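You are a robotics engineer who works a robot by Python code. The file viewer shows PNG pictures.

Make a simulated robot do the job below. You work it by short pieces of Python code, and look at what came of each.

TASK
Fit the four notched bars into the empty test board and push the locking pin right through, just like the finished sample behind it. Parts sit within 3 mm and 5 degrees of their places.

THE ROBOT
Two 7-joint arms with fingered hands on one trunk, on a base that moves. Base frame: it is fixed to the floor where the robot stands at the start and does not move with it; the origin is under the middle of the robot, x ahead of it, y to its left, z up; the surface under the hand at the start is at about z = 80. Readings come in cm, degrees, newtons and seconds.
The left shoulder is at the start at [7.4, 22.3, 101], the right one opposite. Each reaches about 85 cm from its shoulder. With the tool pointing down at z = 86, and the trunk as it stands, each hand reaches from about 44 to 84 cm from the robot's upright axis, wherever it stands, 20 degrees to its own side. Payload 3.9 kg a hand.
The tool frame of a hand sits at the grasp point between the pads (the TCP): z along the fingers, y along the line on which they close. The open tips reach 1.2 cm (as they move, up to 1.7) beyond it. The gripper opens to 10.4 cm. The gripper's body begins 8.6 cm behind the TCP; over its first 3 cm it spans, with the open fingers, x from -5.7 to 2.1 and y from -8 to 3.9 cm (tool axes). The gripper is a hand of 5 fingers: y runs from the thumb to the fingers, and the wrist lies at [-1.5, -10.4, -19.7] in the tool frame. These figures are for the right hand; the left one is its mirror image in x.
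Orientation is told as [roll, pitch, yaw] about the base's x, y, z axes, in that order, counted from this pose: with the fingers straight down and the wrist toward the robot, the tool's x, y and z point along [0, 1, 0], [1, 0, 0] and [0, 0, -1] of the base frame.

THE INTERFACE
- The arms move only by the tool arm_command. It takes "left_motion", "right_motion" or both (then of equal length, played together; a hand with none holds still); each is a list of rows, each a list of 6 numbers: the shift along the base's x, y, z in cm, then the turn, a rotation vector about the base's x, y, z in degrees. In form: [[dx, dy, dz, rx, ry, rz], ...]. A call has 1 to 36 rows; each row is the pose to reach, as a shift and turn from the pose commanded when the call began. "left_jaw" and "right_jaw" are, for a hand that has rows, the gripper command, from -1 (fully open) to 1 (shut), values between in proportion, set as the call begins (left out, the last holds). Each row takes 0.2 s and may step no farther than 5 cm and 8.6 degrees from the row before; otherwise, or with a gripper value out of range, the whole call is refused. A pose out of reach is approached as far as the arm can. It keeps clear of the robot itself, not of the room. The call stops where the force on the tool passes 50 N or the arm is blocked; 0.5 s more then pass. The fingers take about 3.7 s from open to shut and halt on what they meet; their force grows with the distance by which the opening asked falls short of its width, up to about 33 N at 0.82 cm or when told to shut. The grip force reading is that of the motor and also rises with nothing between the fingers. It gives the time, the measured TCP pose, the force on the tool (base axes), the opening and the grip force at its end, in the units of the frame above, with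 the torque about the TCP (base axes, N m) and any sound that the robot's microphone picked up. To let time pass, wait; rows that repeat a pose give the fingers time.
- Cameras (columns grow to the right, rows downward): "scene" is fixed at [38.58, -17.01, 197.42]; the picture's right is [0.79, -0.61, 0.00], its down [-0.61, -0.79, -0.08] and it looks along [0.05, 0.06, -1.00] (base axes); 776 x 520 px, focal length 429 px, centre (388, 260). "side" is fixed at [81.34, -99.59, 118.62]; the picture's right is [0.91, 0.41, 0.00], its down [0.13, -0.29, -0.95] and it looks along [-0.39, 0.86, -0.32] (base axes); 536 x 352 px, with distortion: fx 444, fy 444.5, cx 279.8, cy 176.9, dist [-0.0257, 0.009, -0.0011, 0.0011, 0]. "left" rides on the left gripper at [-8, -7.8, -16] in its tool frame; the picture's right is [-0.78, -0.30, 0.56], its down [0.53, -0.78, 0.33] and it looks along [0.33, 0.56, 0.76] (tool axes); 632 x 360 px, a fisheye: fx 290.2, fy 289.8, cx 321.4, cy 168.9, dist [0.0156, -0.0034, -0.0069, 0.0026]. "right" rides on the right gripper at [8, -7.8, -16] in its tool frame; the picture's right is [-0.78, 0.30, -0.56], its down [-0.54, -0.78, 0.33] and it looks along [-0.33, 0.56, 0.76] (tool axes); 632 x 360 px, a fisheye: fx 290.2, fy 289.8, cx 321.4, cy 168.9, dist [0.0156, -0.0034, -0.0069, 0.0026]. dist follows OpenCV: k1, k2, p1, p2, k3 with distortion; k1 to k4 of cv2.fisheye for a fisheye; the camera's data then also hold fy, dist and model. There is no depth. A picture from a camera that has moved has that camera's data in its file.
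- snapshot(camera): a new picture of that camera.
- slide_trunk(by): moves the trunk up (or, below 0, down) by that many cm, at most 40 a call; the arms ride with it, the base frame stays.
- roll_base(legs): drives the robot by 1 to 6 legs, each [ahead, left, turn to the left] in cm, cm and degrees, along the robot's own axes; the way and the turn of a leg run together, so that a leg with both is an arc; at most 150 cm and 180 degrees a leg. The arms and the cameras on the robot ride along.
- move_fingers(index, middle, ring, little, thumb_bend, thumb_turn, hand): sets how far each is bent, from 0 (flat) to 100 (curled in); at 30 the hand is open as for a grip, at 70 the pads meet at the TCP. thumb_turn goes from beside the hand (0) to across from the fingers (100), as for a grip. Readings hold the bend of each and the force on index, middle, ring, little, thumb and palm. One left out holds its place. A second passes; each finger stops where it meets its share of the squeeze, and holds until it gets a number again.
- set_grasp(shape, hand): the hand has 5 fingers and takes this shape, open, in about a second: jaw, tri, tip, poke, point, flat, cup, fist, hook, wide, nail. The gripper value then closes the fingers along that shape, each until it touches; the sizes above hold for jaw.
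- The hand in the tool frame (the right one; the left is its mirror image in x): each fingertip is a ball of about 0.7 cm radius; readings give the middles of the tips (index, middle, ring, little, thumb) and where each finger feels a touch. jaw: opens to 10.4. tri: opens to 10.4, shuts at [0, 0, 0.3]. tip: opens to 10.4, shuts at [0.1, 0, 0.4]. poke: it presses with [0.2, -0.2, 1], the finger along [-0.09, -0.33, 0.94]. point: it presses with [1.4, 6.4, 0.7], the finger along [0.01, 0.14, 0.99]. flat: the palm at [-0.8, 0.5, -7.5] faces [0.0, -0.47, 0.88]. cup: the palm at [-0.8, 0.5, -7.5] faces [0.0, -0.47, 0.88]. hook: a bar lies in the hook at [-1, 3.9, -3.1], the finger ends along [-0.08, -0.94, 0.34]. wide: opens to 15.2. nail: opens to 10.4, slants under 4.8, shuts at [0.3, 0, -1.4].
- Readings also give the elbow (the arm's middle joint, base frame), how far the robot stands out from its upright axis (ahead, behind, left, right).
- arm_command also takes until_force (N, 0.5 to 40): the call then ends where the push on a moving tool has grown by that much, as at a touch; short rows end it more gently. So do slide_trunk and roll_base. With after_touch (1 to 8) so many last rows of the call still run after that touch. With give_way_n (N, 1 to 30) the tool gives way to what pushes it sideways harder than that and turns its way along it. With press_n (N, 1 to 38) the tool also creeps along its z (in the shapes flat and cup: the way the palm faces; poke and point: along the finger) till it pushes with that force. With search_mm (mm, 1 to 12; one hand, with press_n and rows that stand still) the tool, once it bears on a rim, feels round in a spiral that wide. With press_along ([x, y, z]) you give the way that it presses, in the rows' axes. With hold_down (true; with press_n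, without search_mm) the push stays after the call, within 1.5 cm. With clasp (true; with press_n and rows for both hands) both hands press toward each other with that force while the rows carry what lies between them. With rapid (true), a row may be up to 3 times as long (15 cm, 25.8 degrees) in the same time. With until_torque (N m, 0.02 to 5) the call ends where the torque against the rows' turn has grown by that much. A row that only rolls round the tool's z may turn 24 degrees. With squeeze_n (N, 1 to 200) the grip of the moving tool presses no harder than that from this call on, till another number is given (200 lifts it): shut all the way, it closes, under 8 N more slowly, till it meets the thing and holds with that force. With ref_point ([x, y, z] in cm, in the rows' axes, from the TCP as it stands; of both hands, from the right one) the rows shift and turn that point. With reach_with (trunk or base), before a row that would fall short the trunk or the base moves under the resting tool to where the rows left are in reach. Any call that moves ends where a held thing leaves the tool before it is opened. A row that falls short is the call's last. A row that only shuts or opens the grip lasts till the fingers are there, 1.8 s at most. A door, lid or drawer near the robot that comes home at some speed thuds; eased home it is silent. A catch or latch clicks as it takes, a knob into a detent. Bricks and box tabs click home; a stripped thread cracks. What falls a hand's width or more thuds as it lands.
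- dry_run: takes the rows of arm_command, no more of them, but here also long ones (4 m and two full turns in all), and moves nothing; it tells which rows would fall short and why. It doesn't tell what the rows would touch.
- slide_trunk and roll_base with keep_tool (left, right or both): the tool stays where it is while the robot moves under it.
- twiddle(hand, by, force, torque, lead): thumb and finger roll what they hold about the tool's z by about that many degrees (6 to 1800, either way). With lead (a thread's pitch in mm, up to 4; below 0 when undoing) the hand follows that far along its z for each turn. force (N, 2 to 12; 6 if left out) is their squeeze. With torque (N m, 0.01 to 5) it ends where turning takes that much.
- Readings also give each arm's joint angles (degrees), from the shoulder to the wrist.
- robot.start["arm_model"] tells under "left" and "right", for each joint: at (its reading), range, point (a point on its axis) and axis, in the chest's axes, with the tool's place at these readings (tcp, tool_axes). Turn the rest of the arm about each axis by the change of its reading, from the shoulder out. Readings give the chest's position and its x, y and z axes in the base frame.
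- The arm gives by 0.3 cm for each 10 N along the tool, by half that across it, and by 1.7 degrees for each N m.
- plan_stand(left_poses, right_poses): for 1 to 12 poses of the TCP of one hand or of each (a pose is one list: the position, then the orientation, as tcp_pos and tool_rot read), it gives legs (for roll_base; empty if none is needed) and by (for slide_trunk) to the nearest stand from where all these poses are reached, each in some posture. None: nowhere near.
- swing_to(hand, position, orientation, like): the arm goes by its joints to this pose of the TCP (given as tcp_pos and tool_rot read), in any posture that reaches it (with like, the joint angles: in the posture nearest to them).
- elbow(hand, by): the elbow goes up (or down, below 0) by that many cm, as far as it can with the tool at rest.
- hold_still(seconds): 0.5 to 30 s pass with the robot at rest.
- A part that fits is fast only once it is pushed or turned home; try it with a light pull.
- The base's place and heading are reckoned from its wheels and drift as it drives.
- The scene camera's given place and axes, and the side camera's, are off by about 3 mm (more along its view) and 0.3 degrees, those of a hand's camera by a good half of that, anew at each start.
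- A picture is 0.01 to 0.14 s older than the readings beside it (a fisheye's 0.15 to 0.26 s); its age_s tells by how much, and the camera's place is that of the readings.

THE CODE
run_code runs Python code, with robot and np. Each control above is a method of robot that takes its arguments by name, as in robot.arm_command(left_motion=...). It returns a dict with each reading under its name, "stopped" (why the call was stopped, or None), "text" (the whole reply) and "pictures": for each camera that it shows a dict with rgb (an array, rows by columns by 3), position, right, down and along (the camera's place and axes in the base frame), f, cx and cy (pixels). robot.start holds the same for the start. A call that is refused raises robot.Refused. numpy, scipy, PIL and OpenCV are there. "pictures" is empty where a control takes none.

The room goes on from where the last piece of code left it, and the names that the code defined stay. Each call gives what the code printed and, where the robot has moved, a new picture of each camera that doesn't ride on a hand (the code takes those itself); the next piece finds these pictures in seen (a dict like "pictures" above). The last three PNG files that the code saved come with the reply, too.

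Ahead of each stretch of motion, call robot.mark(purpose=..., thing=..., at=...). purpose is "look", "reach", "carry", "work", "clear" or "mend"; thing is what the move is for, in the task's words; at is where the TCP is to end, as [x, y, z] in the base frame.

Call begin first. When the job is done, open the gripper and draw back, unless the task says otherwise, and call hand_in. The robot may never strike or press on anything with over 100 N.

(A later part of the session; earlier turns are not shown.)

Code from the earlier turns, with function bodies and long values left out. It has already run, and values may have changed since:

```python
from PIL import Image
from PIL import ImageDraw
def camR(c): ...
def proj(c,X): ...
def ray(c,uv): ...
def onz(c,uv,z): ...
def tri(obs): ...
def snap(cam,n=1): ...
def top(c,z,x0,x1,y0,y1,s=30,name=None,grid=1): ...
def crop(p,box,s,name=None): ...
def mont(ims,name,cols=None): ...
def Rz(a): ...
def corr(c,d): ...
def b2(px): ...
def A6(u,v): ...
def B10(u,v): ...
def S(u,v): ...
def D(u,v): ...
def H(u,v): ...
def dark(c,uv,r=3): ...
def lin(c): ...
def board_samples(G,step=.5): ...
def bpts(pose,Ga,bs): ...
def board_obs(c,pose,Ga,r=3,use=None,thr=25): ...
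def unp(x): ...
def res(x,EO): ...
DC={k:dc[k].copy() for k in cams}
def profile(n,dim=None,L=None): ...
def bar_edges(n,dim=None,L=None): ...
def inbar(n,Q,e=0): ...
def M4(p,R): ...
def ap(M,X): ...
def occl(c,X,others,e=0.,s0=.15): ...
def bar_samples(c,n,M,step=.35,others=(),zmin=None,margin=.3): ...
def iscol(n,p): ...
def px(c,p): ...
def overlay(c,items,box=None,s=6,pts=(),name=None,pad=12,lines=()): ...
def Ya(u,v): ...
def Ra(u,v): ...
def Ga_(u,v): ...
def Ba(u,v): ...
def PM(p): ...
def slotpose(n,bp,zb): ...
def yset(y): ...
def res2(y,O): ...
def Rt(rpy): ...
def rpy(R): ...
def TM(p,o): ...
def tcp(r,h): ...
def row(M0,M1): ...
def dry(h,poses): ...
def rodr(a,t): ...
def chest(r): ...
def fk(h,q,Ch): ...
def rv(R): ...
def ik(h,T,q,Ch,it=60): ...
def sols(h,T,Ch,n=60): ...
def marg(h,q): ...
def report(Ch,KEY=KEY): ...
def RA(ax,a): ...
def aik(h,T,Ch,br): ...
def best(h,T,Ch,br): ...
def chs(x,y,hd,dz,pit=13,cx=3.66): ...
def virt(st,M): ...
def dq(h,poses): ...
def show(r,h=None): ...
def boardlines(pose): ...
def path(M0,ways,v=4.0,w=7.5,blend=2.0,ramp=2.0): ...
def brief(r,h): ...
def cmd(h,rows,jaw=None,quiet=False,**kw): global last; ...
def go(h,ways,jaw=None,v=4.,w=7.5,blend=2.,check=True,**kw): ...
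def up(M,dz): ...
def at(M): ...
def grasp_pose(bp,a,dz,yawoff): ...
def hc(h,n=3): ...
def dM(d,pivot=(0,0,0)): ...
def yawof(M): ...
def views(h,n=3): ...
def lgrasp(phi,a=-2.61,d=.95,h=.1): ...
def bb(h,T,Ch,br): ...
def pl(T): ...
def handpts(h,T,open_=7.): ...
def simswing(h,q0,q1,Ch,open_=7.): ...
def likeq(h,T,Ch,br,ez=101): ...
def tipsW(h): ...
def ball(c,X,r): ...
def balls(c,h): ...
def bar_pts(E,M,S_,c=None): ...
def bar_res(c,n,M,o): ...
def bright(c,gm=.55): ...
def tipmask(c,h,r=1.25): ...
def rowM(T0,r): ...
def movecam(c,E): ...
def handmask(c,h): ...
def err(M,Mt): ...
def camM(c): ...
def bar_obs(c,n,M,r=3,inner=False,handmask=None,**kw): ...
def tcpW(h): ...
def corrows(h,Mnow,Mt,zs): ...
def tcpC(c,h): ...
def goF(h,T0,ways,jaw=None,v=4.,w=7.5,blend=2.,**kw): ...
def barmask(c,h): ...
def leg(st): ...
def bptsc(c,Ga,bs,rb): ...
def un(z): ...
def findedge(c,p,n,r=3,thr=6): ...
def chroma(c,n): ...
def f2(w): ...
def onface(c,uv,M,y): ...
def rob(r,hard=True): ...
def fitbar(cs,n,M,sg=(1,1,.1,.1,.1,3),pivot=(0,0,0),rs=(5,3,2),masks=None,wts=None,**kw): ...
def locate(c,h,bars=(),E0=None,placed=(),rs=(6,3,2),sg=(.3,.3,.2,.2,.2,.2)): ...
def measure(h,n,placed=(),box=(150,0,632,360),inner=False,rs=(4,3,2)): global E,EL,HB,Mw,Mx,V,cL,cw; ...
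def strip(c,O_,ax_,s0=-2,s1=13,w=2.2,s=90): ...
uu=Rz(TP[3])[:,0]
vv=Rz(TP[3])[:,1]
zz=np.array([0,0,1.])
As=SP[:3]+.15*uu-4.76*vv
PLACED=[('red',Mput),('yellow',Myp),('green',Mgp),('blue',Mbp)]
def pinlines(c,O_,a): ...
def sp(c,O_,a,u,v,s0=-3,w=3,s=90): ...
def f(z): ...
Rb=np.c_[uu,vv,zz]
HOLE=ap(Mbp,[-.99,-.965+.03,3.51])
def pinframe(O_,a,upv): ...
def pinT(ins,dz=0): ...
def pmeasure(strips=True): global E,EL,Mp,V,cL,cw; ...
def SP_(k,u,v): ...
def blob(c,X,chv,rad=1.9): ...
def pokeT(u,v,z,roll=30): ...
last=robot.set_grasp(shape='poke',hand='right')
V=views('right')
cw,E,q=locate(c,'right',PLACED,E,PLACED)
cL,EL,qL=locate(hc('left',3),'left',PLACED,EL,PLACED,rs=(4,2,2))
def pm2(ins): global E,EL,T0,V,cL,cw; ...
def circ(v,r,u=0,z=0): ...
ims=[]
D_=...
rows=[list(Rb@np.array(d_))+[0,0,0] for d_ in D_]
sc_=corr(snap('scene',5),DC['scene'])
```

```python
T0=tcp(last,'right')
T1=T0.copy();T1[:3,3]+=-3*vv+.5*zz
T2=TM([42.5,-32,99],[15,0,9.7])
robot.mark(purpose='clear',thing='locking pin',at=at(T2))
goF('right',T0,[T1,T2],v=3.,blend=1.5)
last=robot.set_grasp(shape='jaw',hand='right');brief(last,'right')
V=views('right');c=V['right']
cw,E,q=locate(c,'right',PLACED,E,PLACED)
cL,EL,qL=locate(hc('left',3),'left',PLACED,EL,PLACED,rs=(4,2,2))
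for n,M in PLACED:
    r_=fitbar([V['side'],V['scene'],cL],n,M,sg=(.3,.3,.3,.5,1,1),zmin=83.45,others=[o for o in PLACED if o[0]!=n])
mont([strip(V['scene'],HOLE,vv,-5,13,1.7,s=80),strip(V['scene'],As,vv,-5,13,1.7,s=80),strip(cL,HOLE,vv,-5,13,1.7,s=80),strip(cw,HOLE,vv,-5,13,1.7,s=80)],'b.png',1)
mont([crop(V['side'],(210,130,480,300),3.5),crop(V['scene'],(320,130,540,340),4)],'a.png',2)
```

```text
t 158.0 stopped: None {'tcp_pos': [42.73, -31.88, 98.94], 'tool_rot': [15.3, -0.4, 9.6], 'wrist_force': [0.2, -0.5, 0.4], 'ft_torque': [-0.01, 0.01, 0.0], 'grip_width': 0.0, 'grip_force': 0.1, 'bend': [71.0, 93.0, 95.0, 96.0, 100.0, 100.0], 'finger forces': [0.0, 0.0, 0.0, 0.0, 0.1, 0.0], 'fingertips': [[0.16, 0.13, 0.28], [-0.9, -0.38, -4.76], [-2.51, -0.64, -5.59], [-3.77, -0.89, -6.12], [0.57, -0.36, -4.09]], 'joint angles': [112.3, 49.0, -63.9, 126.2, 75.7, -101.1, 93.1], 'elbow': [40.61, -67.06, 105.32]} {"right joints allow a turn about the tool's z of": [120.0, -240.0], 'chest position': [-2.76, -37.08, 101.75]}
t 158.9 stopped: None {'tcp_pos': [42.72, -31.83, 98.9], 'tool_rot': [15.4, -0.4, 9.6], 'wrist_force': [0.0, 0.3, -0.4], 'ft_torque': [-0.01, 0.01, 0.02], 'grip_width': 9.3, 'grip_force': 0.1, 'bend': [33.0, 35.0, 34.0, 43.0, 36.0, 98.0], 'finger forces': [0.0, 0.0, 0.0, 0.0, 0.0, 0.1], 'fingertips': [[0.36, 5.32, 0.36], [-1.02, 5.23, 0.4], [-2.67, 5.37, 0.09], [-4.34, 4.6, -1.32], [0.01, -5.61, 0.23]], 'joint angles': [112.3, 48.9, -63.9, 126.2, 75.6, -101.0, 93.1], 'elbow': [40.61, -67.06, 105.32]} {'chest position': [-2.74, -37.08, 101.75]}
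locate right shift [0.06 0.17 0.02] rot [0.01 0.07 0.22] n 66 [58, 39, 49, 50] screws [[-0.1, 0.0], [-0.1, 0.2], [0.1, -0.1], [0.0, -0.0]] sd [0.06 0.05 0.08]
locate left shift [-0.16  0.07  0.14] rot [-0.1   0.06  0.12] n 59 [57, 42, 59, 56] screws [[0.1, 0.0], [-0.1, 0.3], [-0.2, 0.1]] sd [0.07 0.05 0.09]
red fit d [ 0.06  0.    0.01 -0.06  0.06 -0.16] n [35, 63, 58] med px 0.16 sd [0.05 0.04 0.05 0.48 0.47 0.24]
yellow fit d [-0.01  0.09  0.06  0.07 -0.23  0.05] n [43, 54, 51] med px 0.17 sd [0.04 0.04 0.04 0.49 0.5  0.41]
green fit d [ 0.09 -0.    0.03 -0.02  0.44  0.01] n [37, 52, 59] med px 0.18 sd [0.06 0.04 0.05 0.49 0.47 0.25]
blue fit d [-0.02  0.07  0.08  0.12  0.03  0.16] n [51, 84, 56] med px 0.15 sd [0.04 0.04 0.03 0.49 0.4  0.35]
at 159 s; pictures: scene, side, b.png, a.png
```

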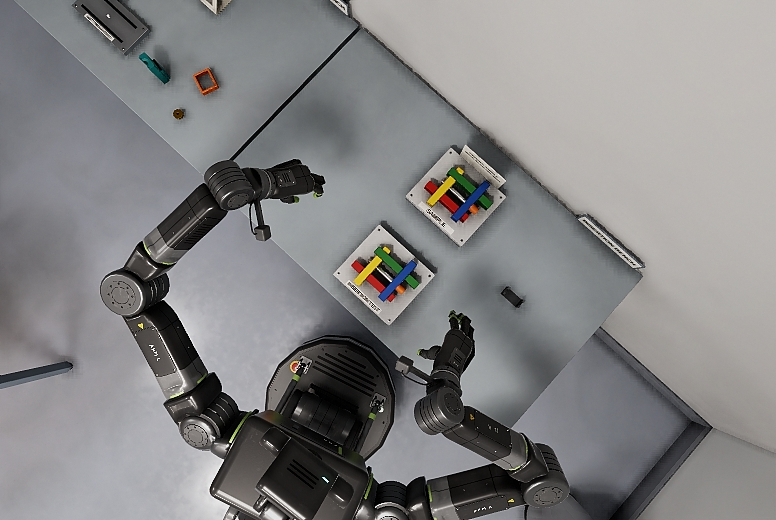

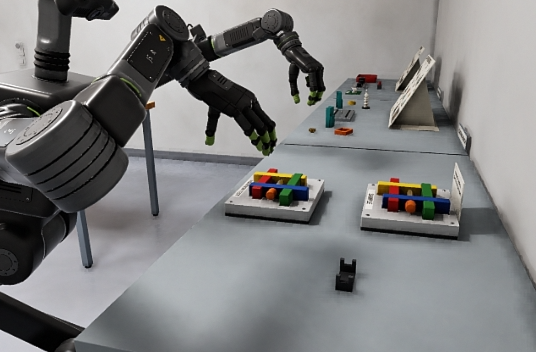

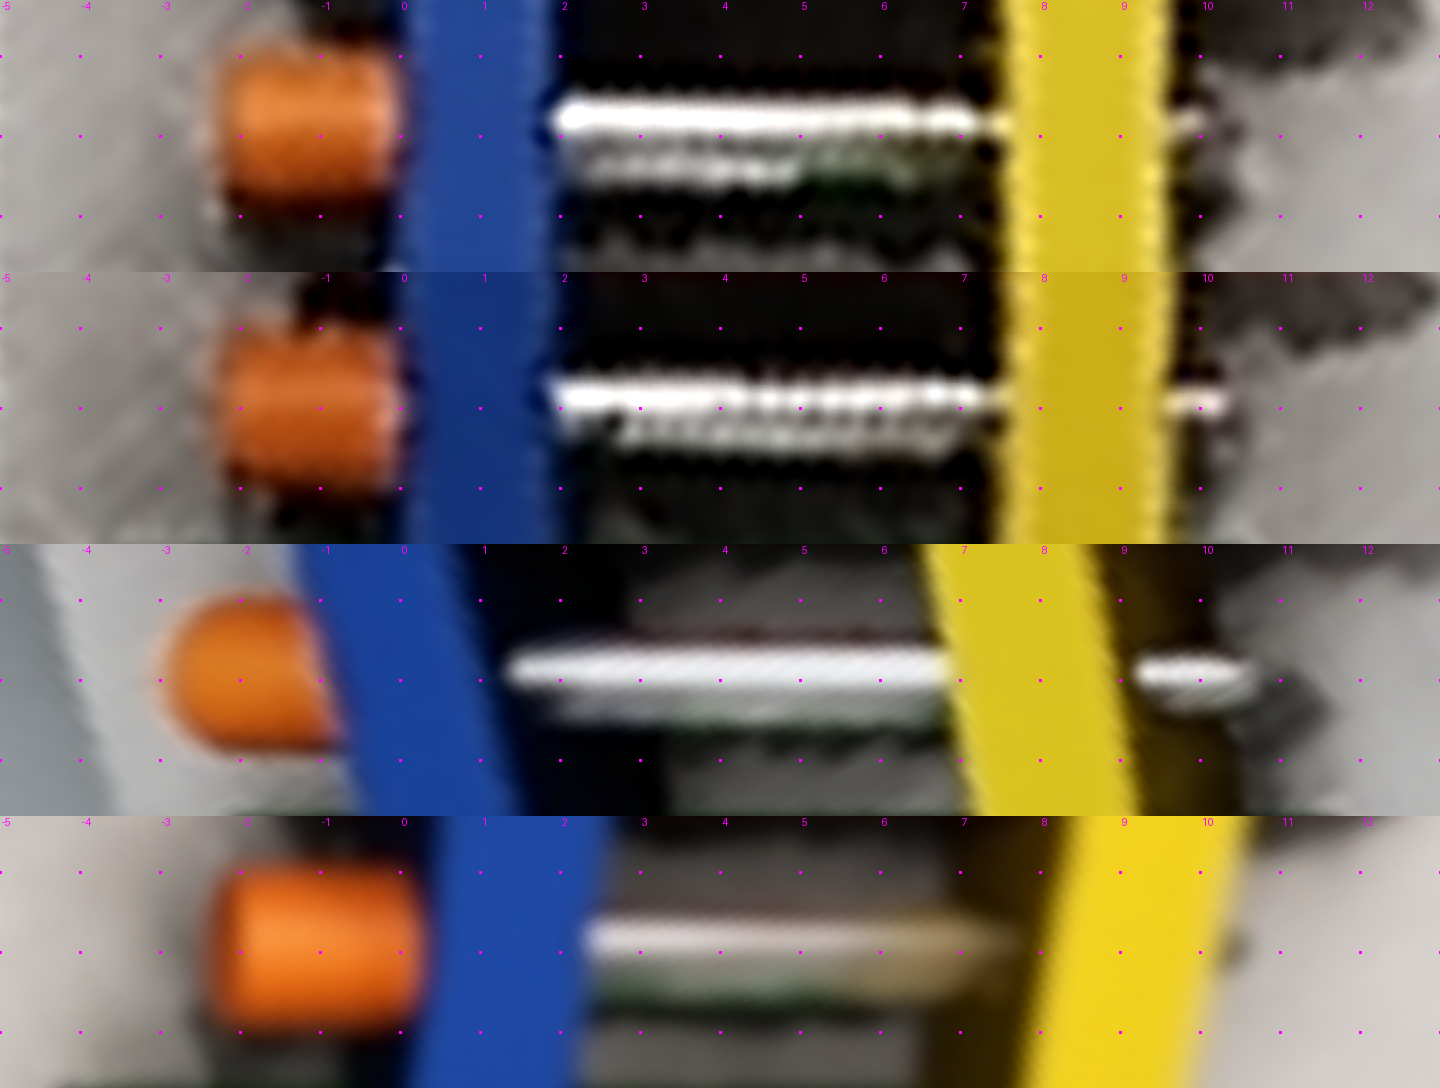

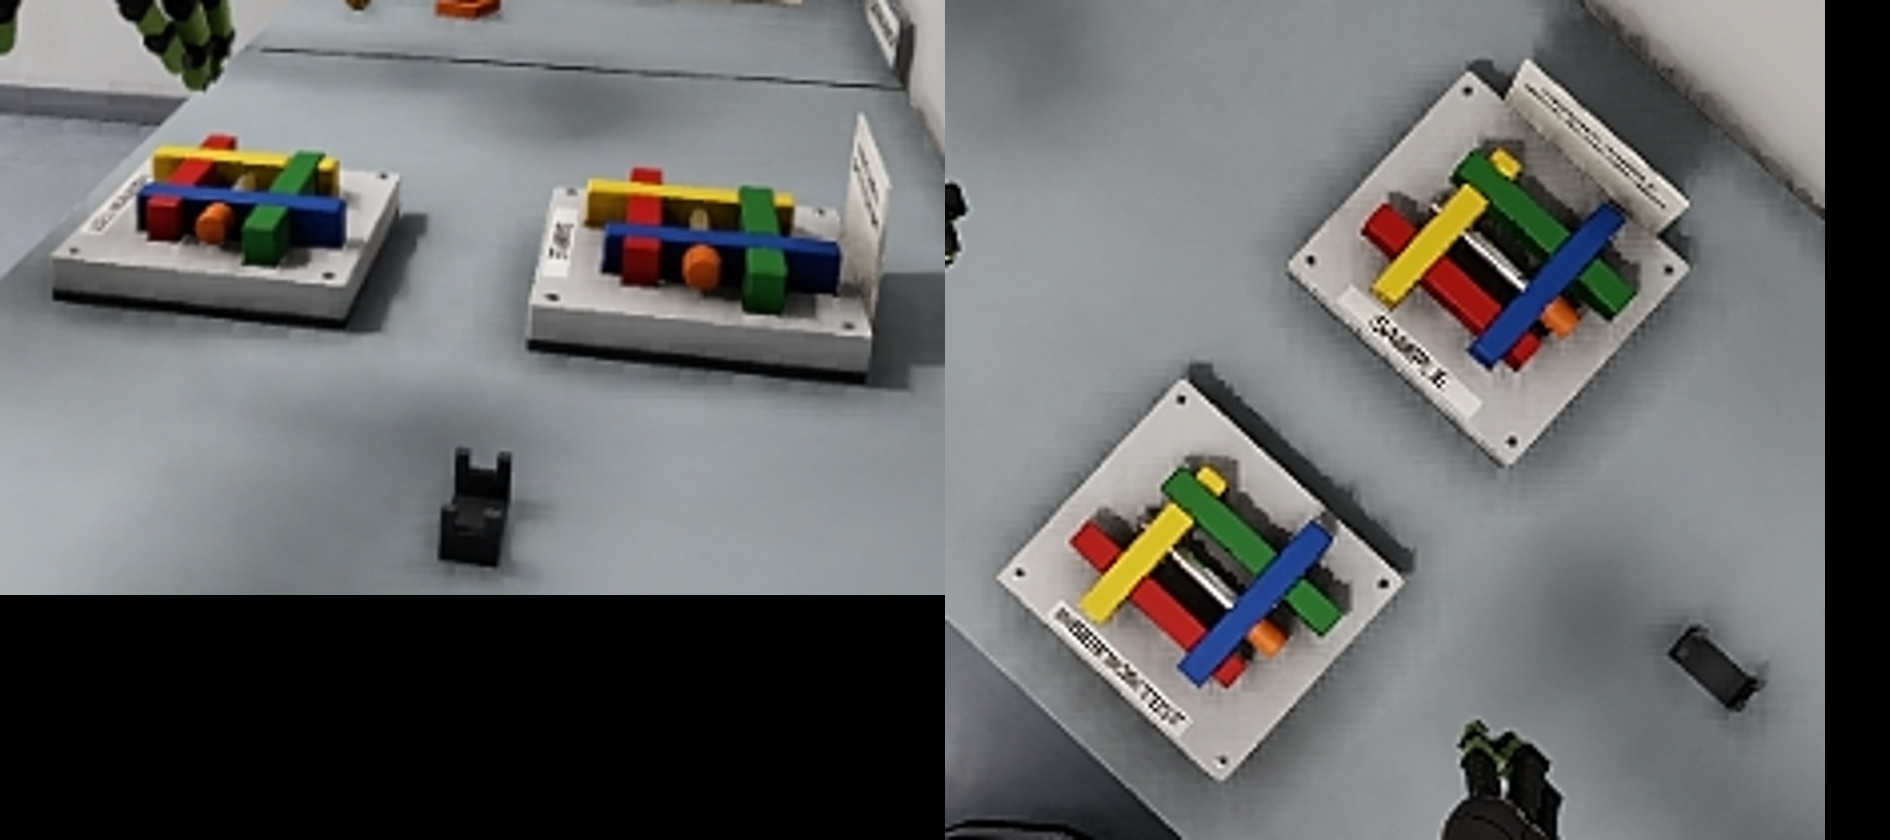

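Request:
hand_in()

```text
Handed in.
```

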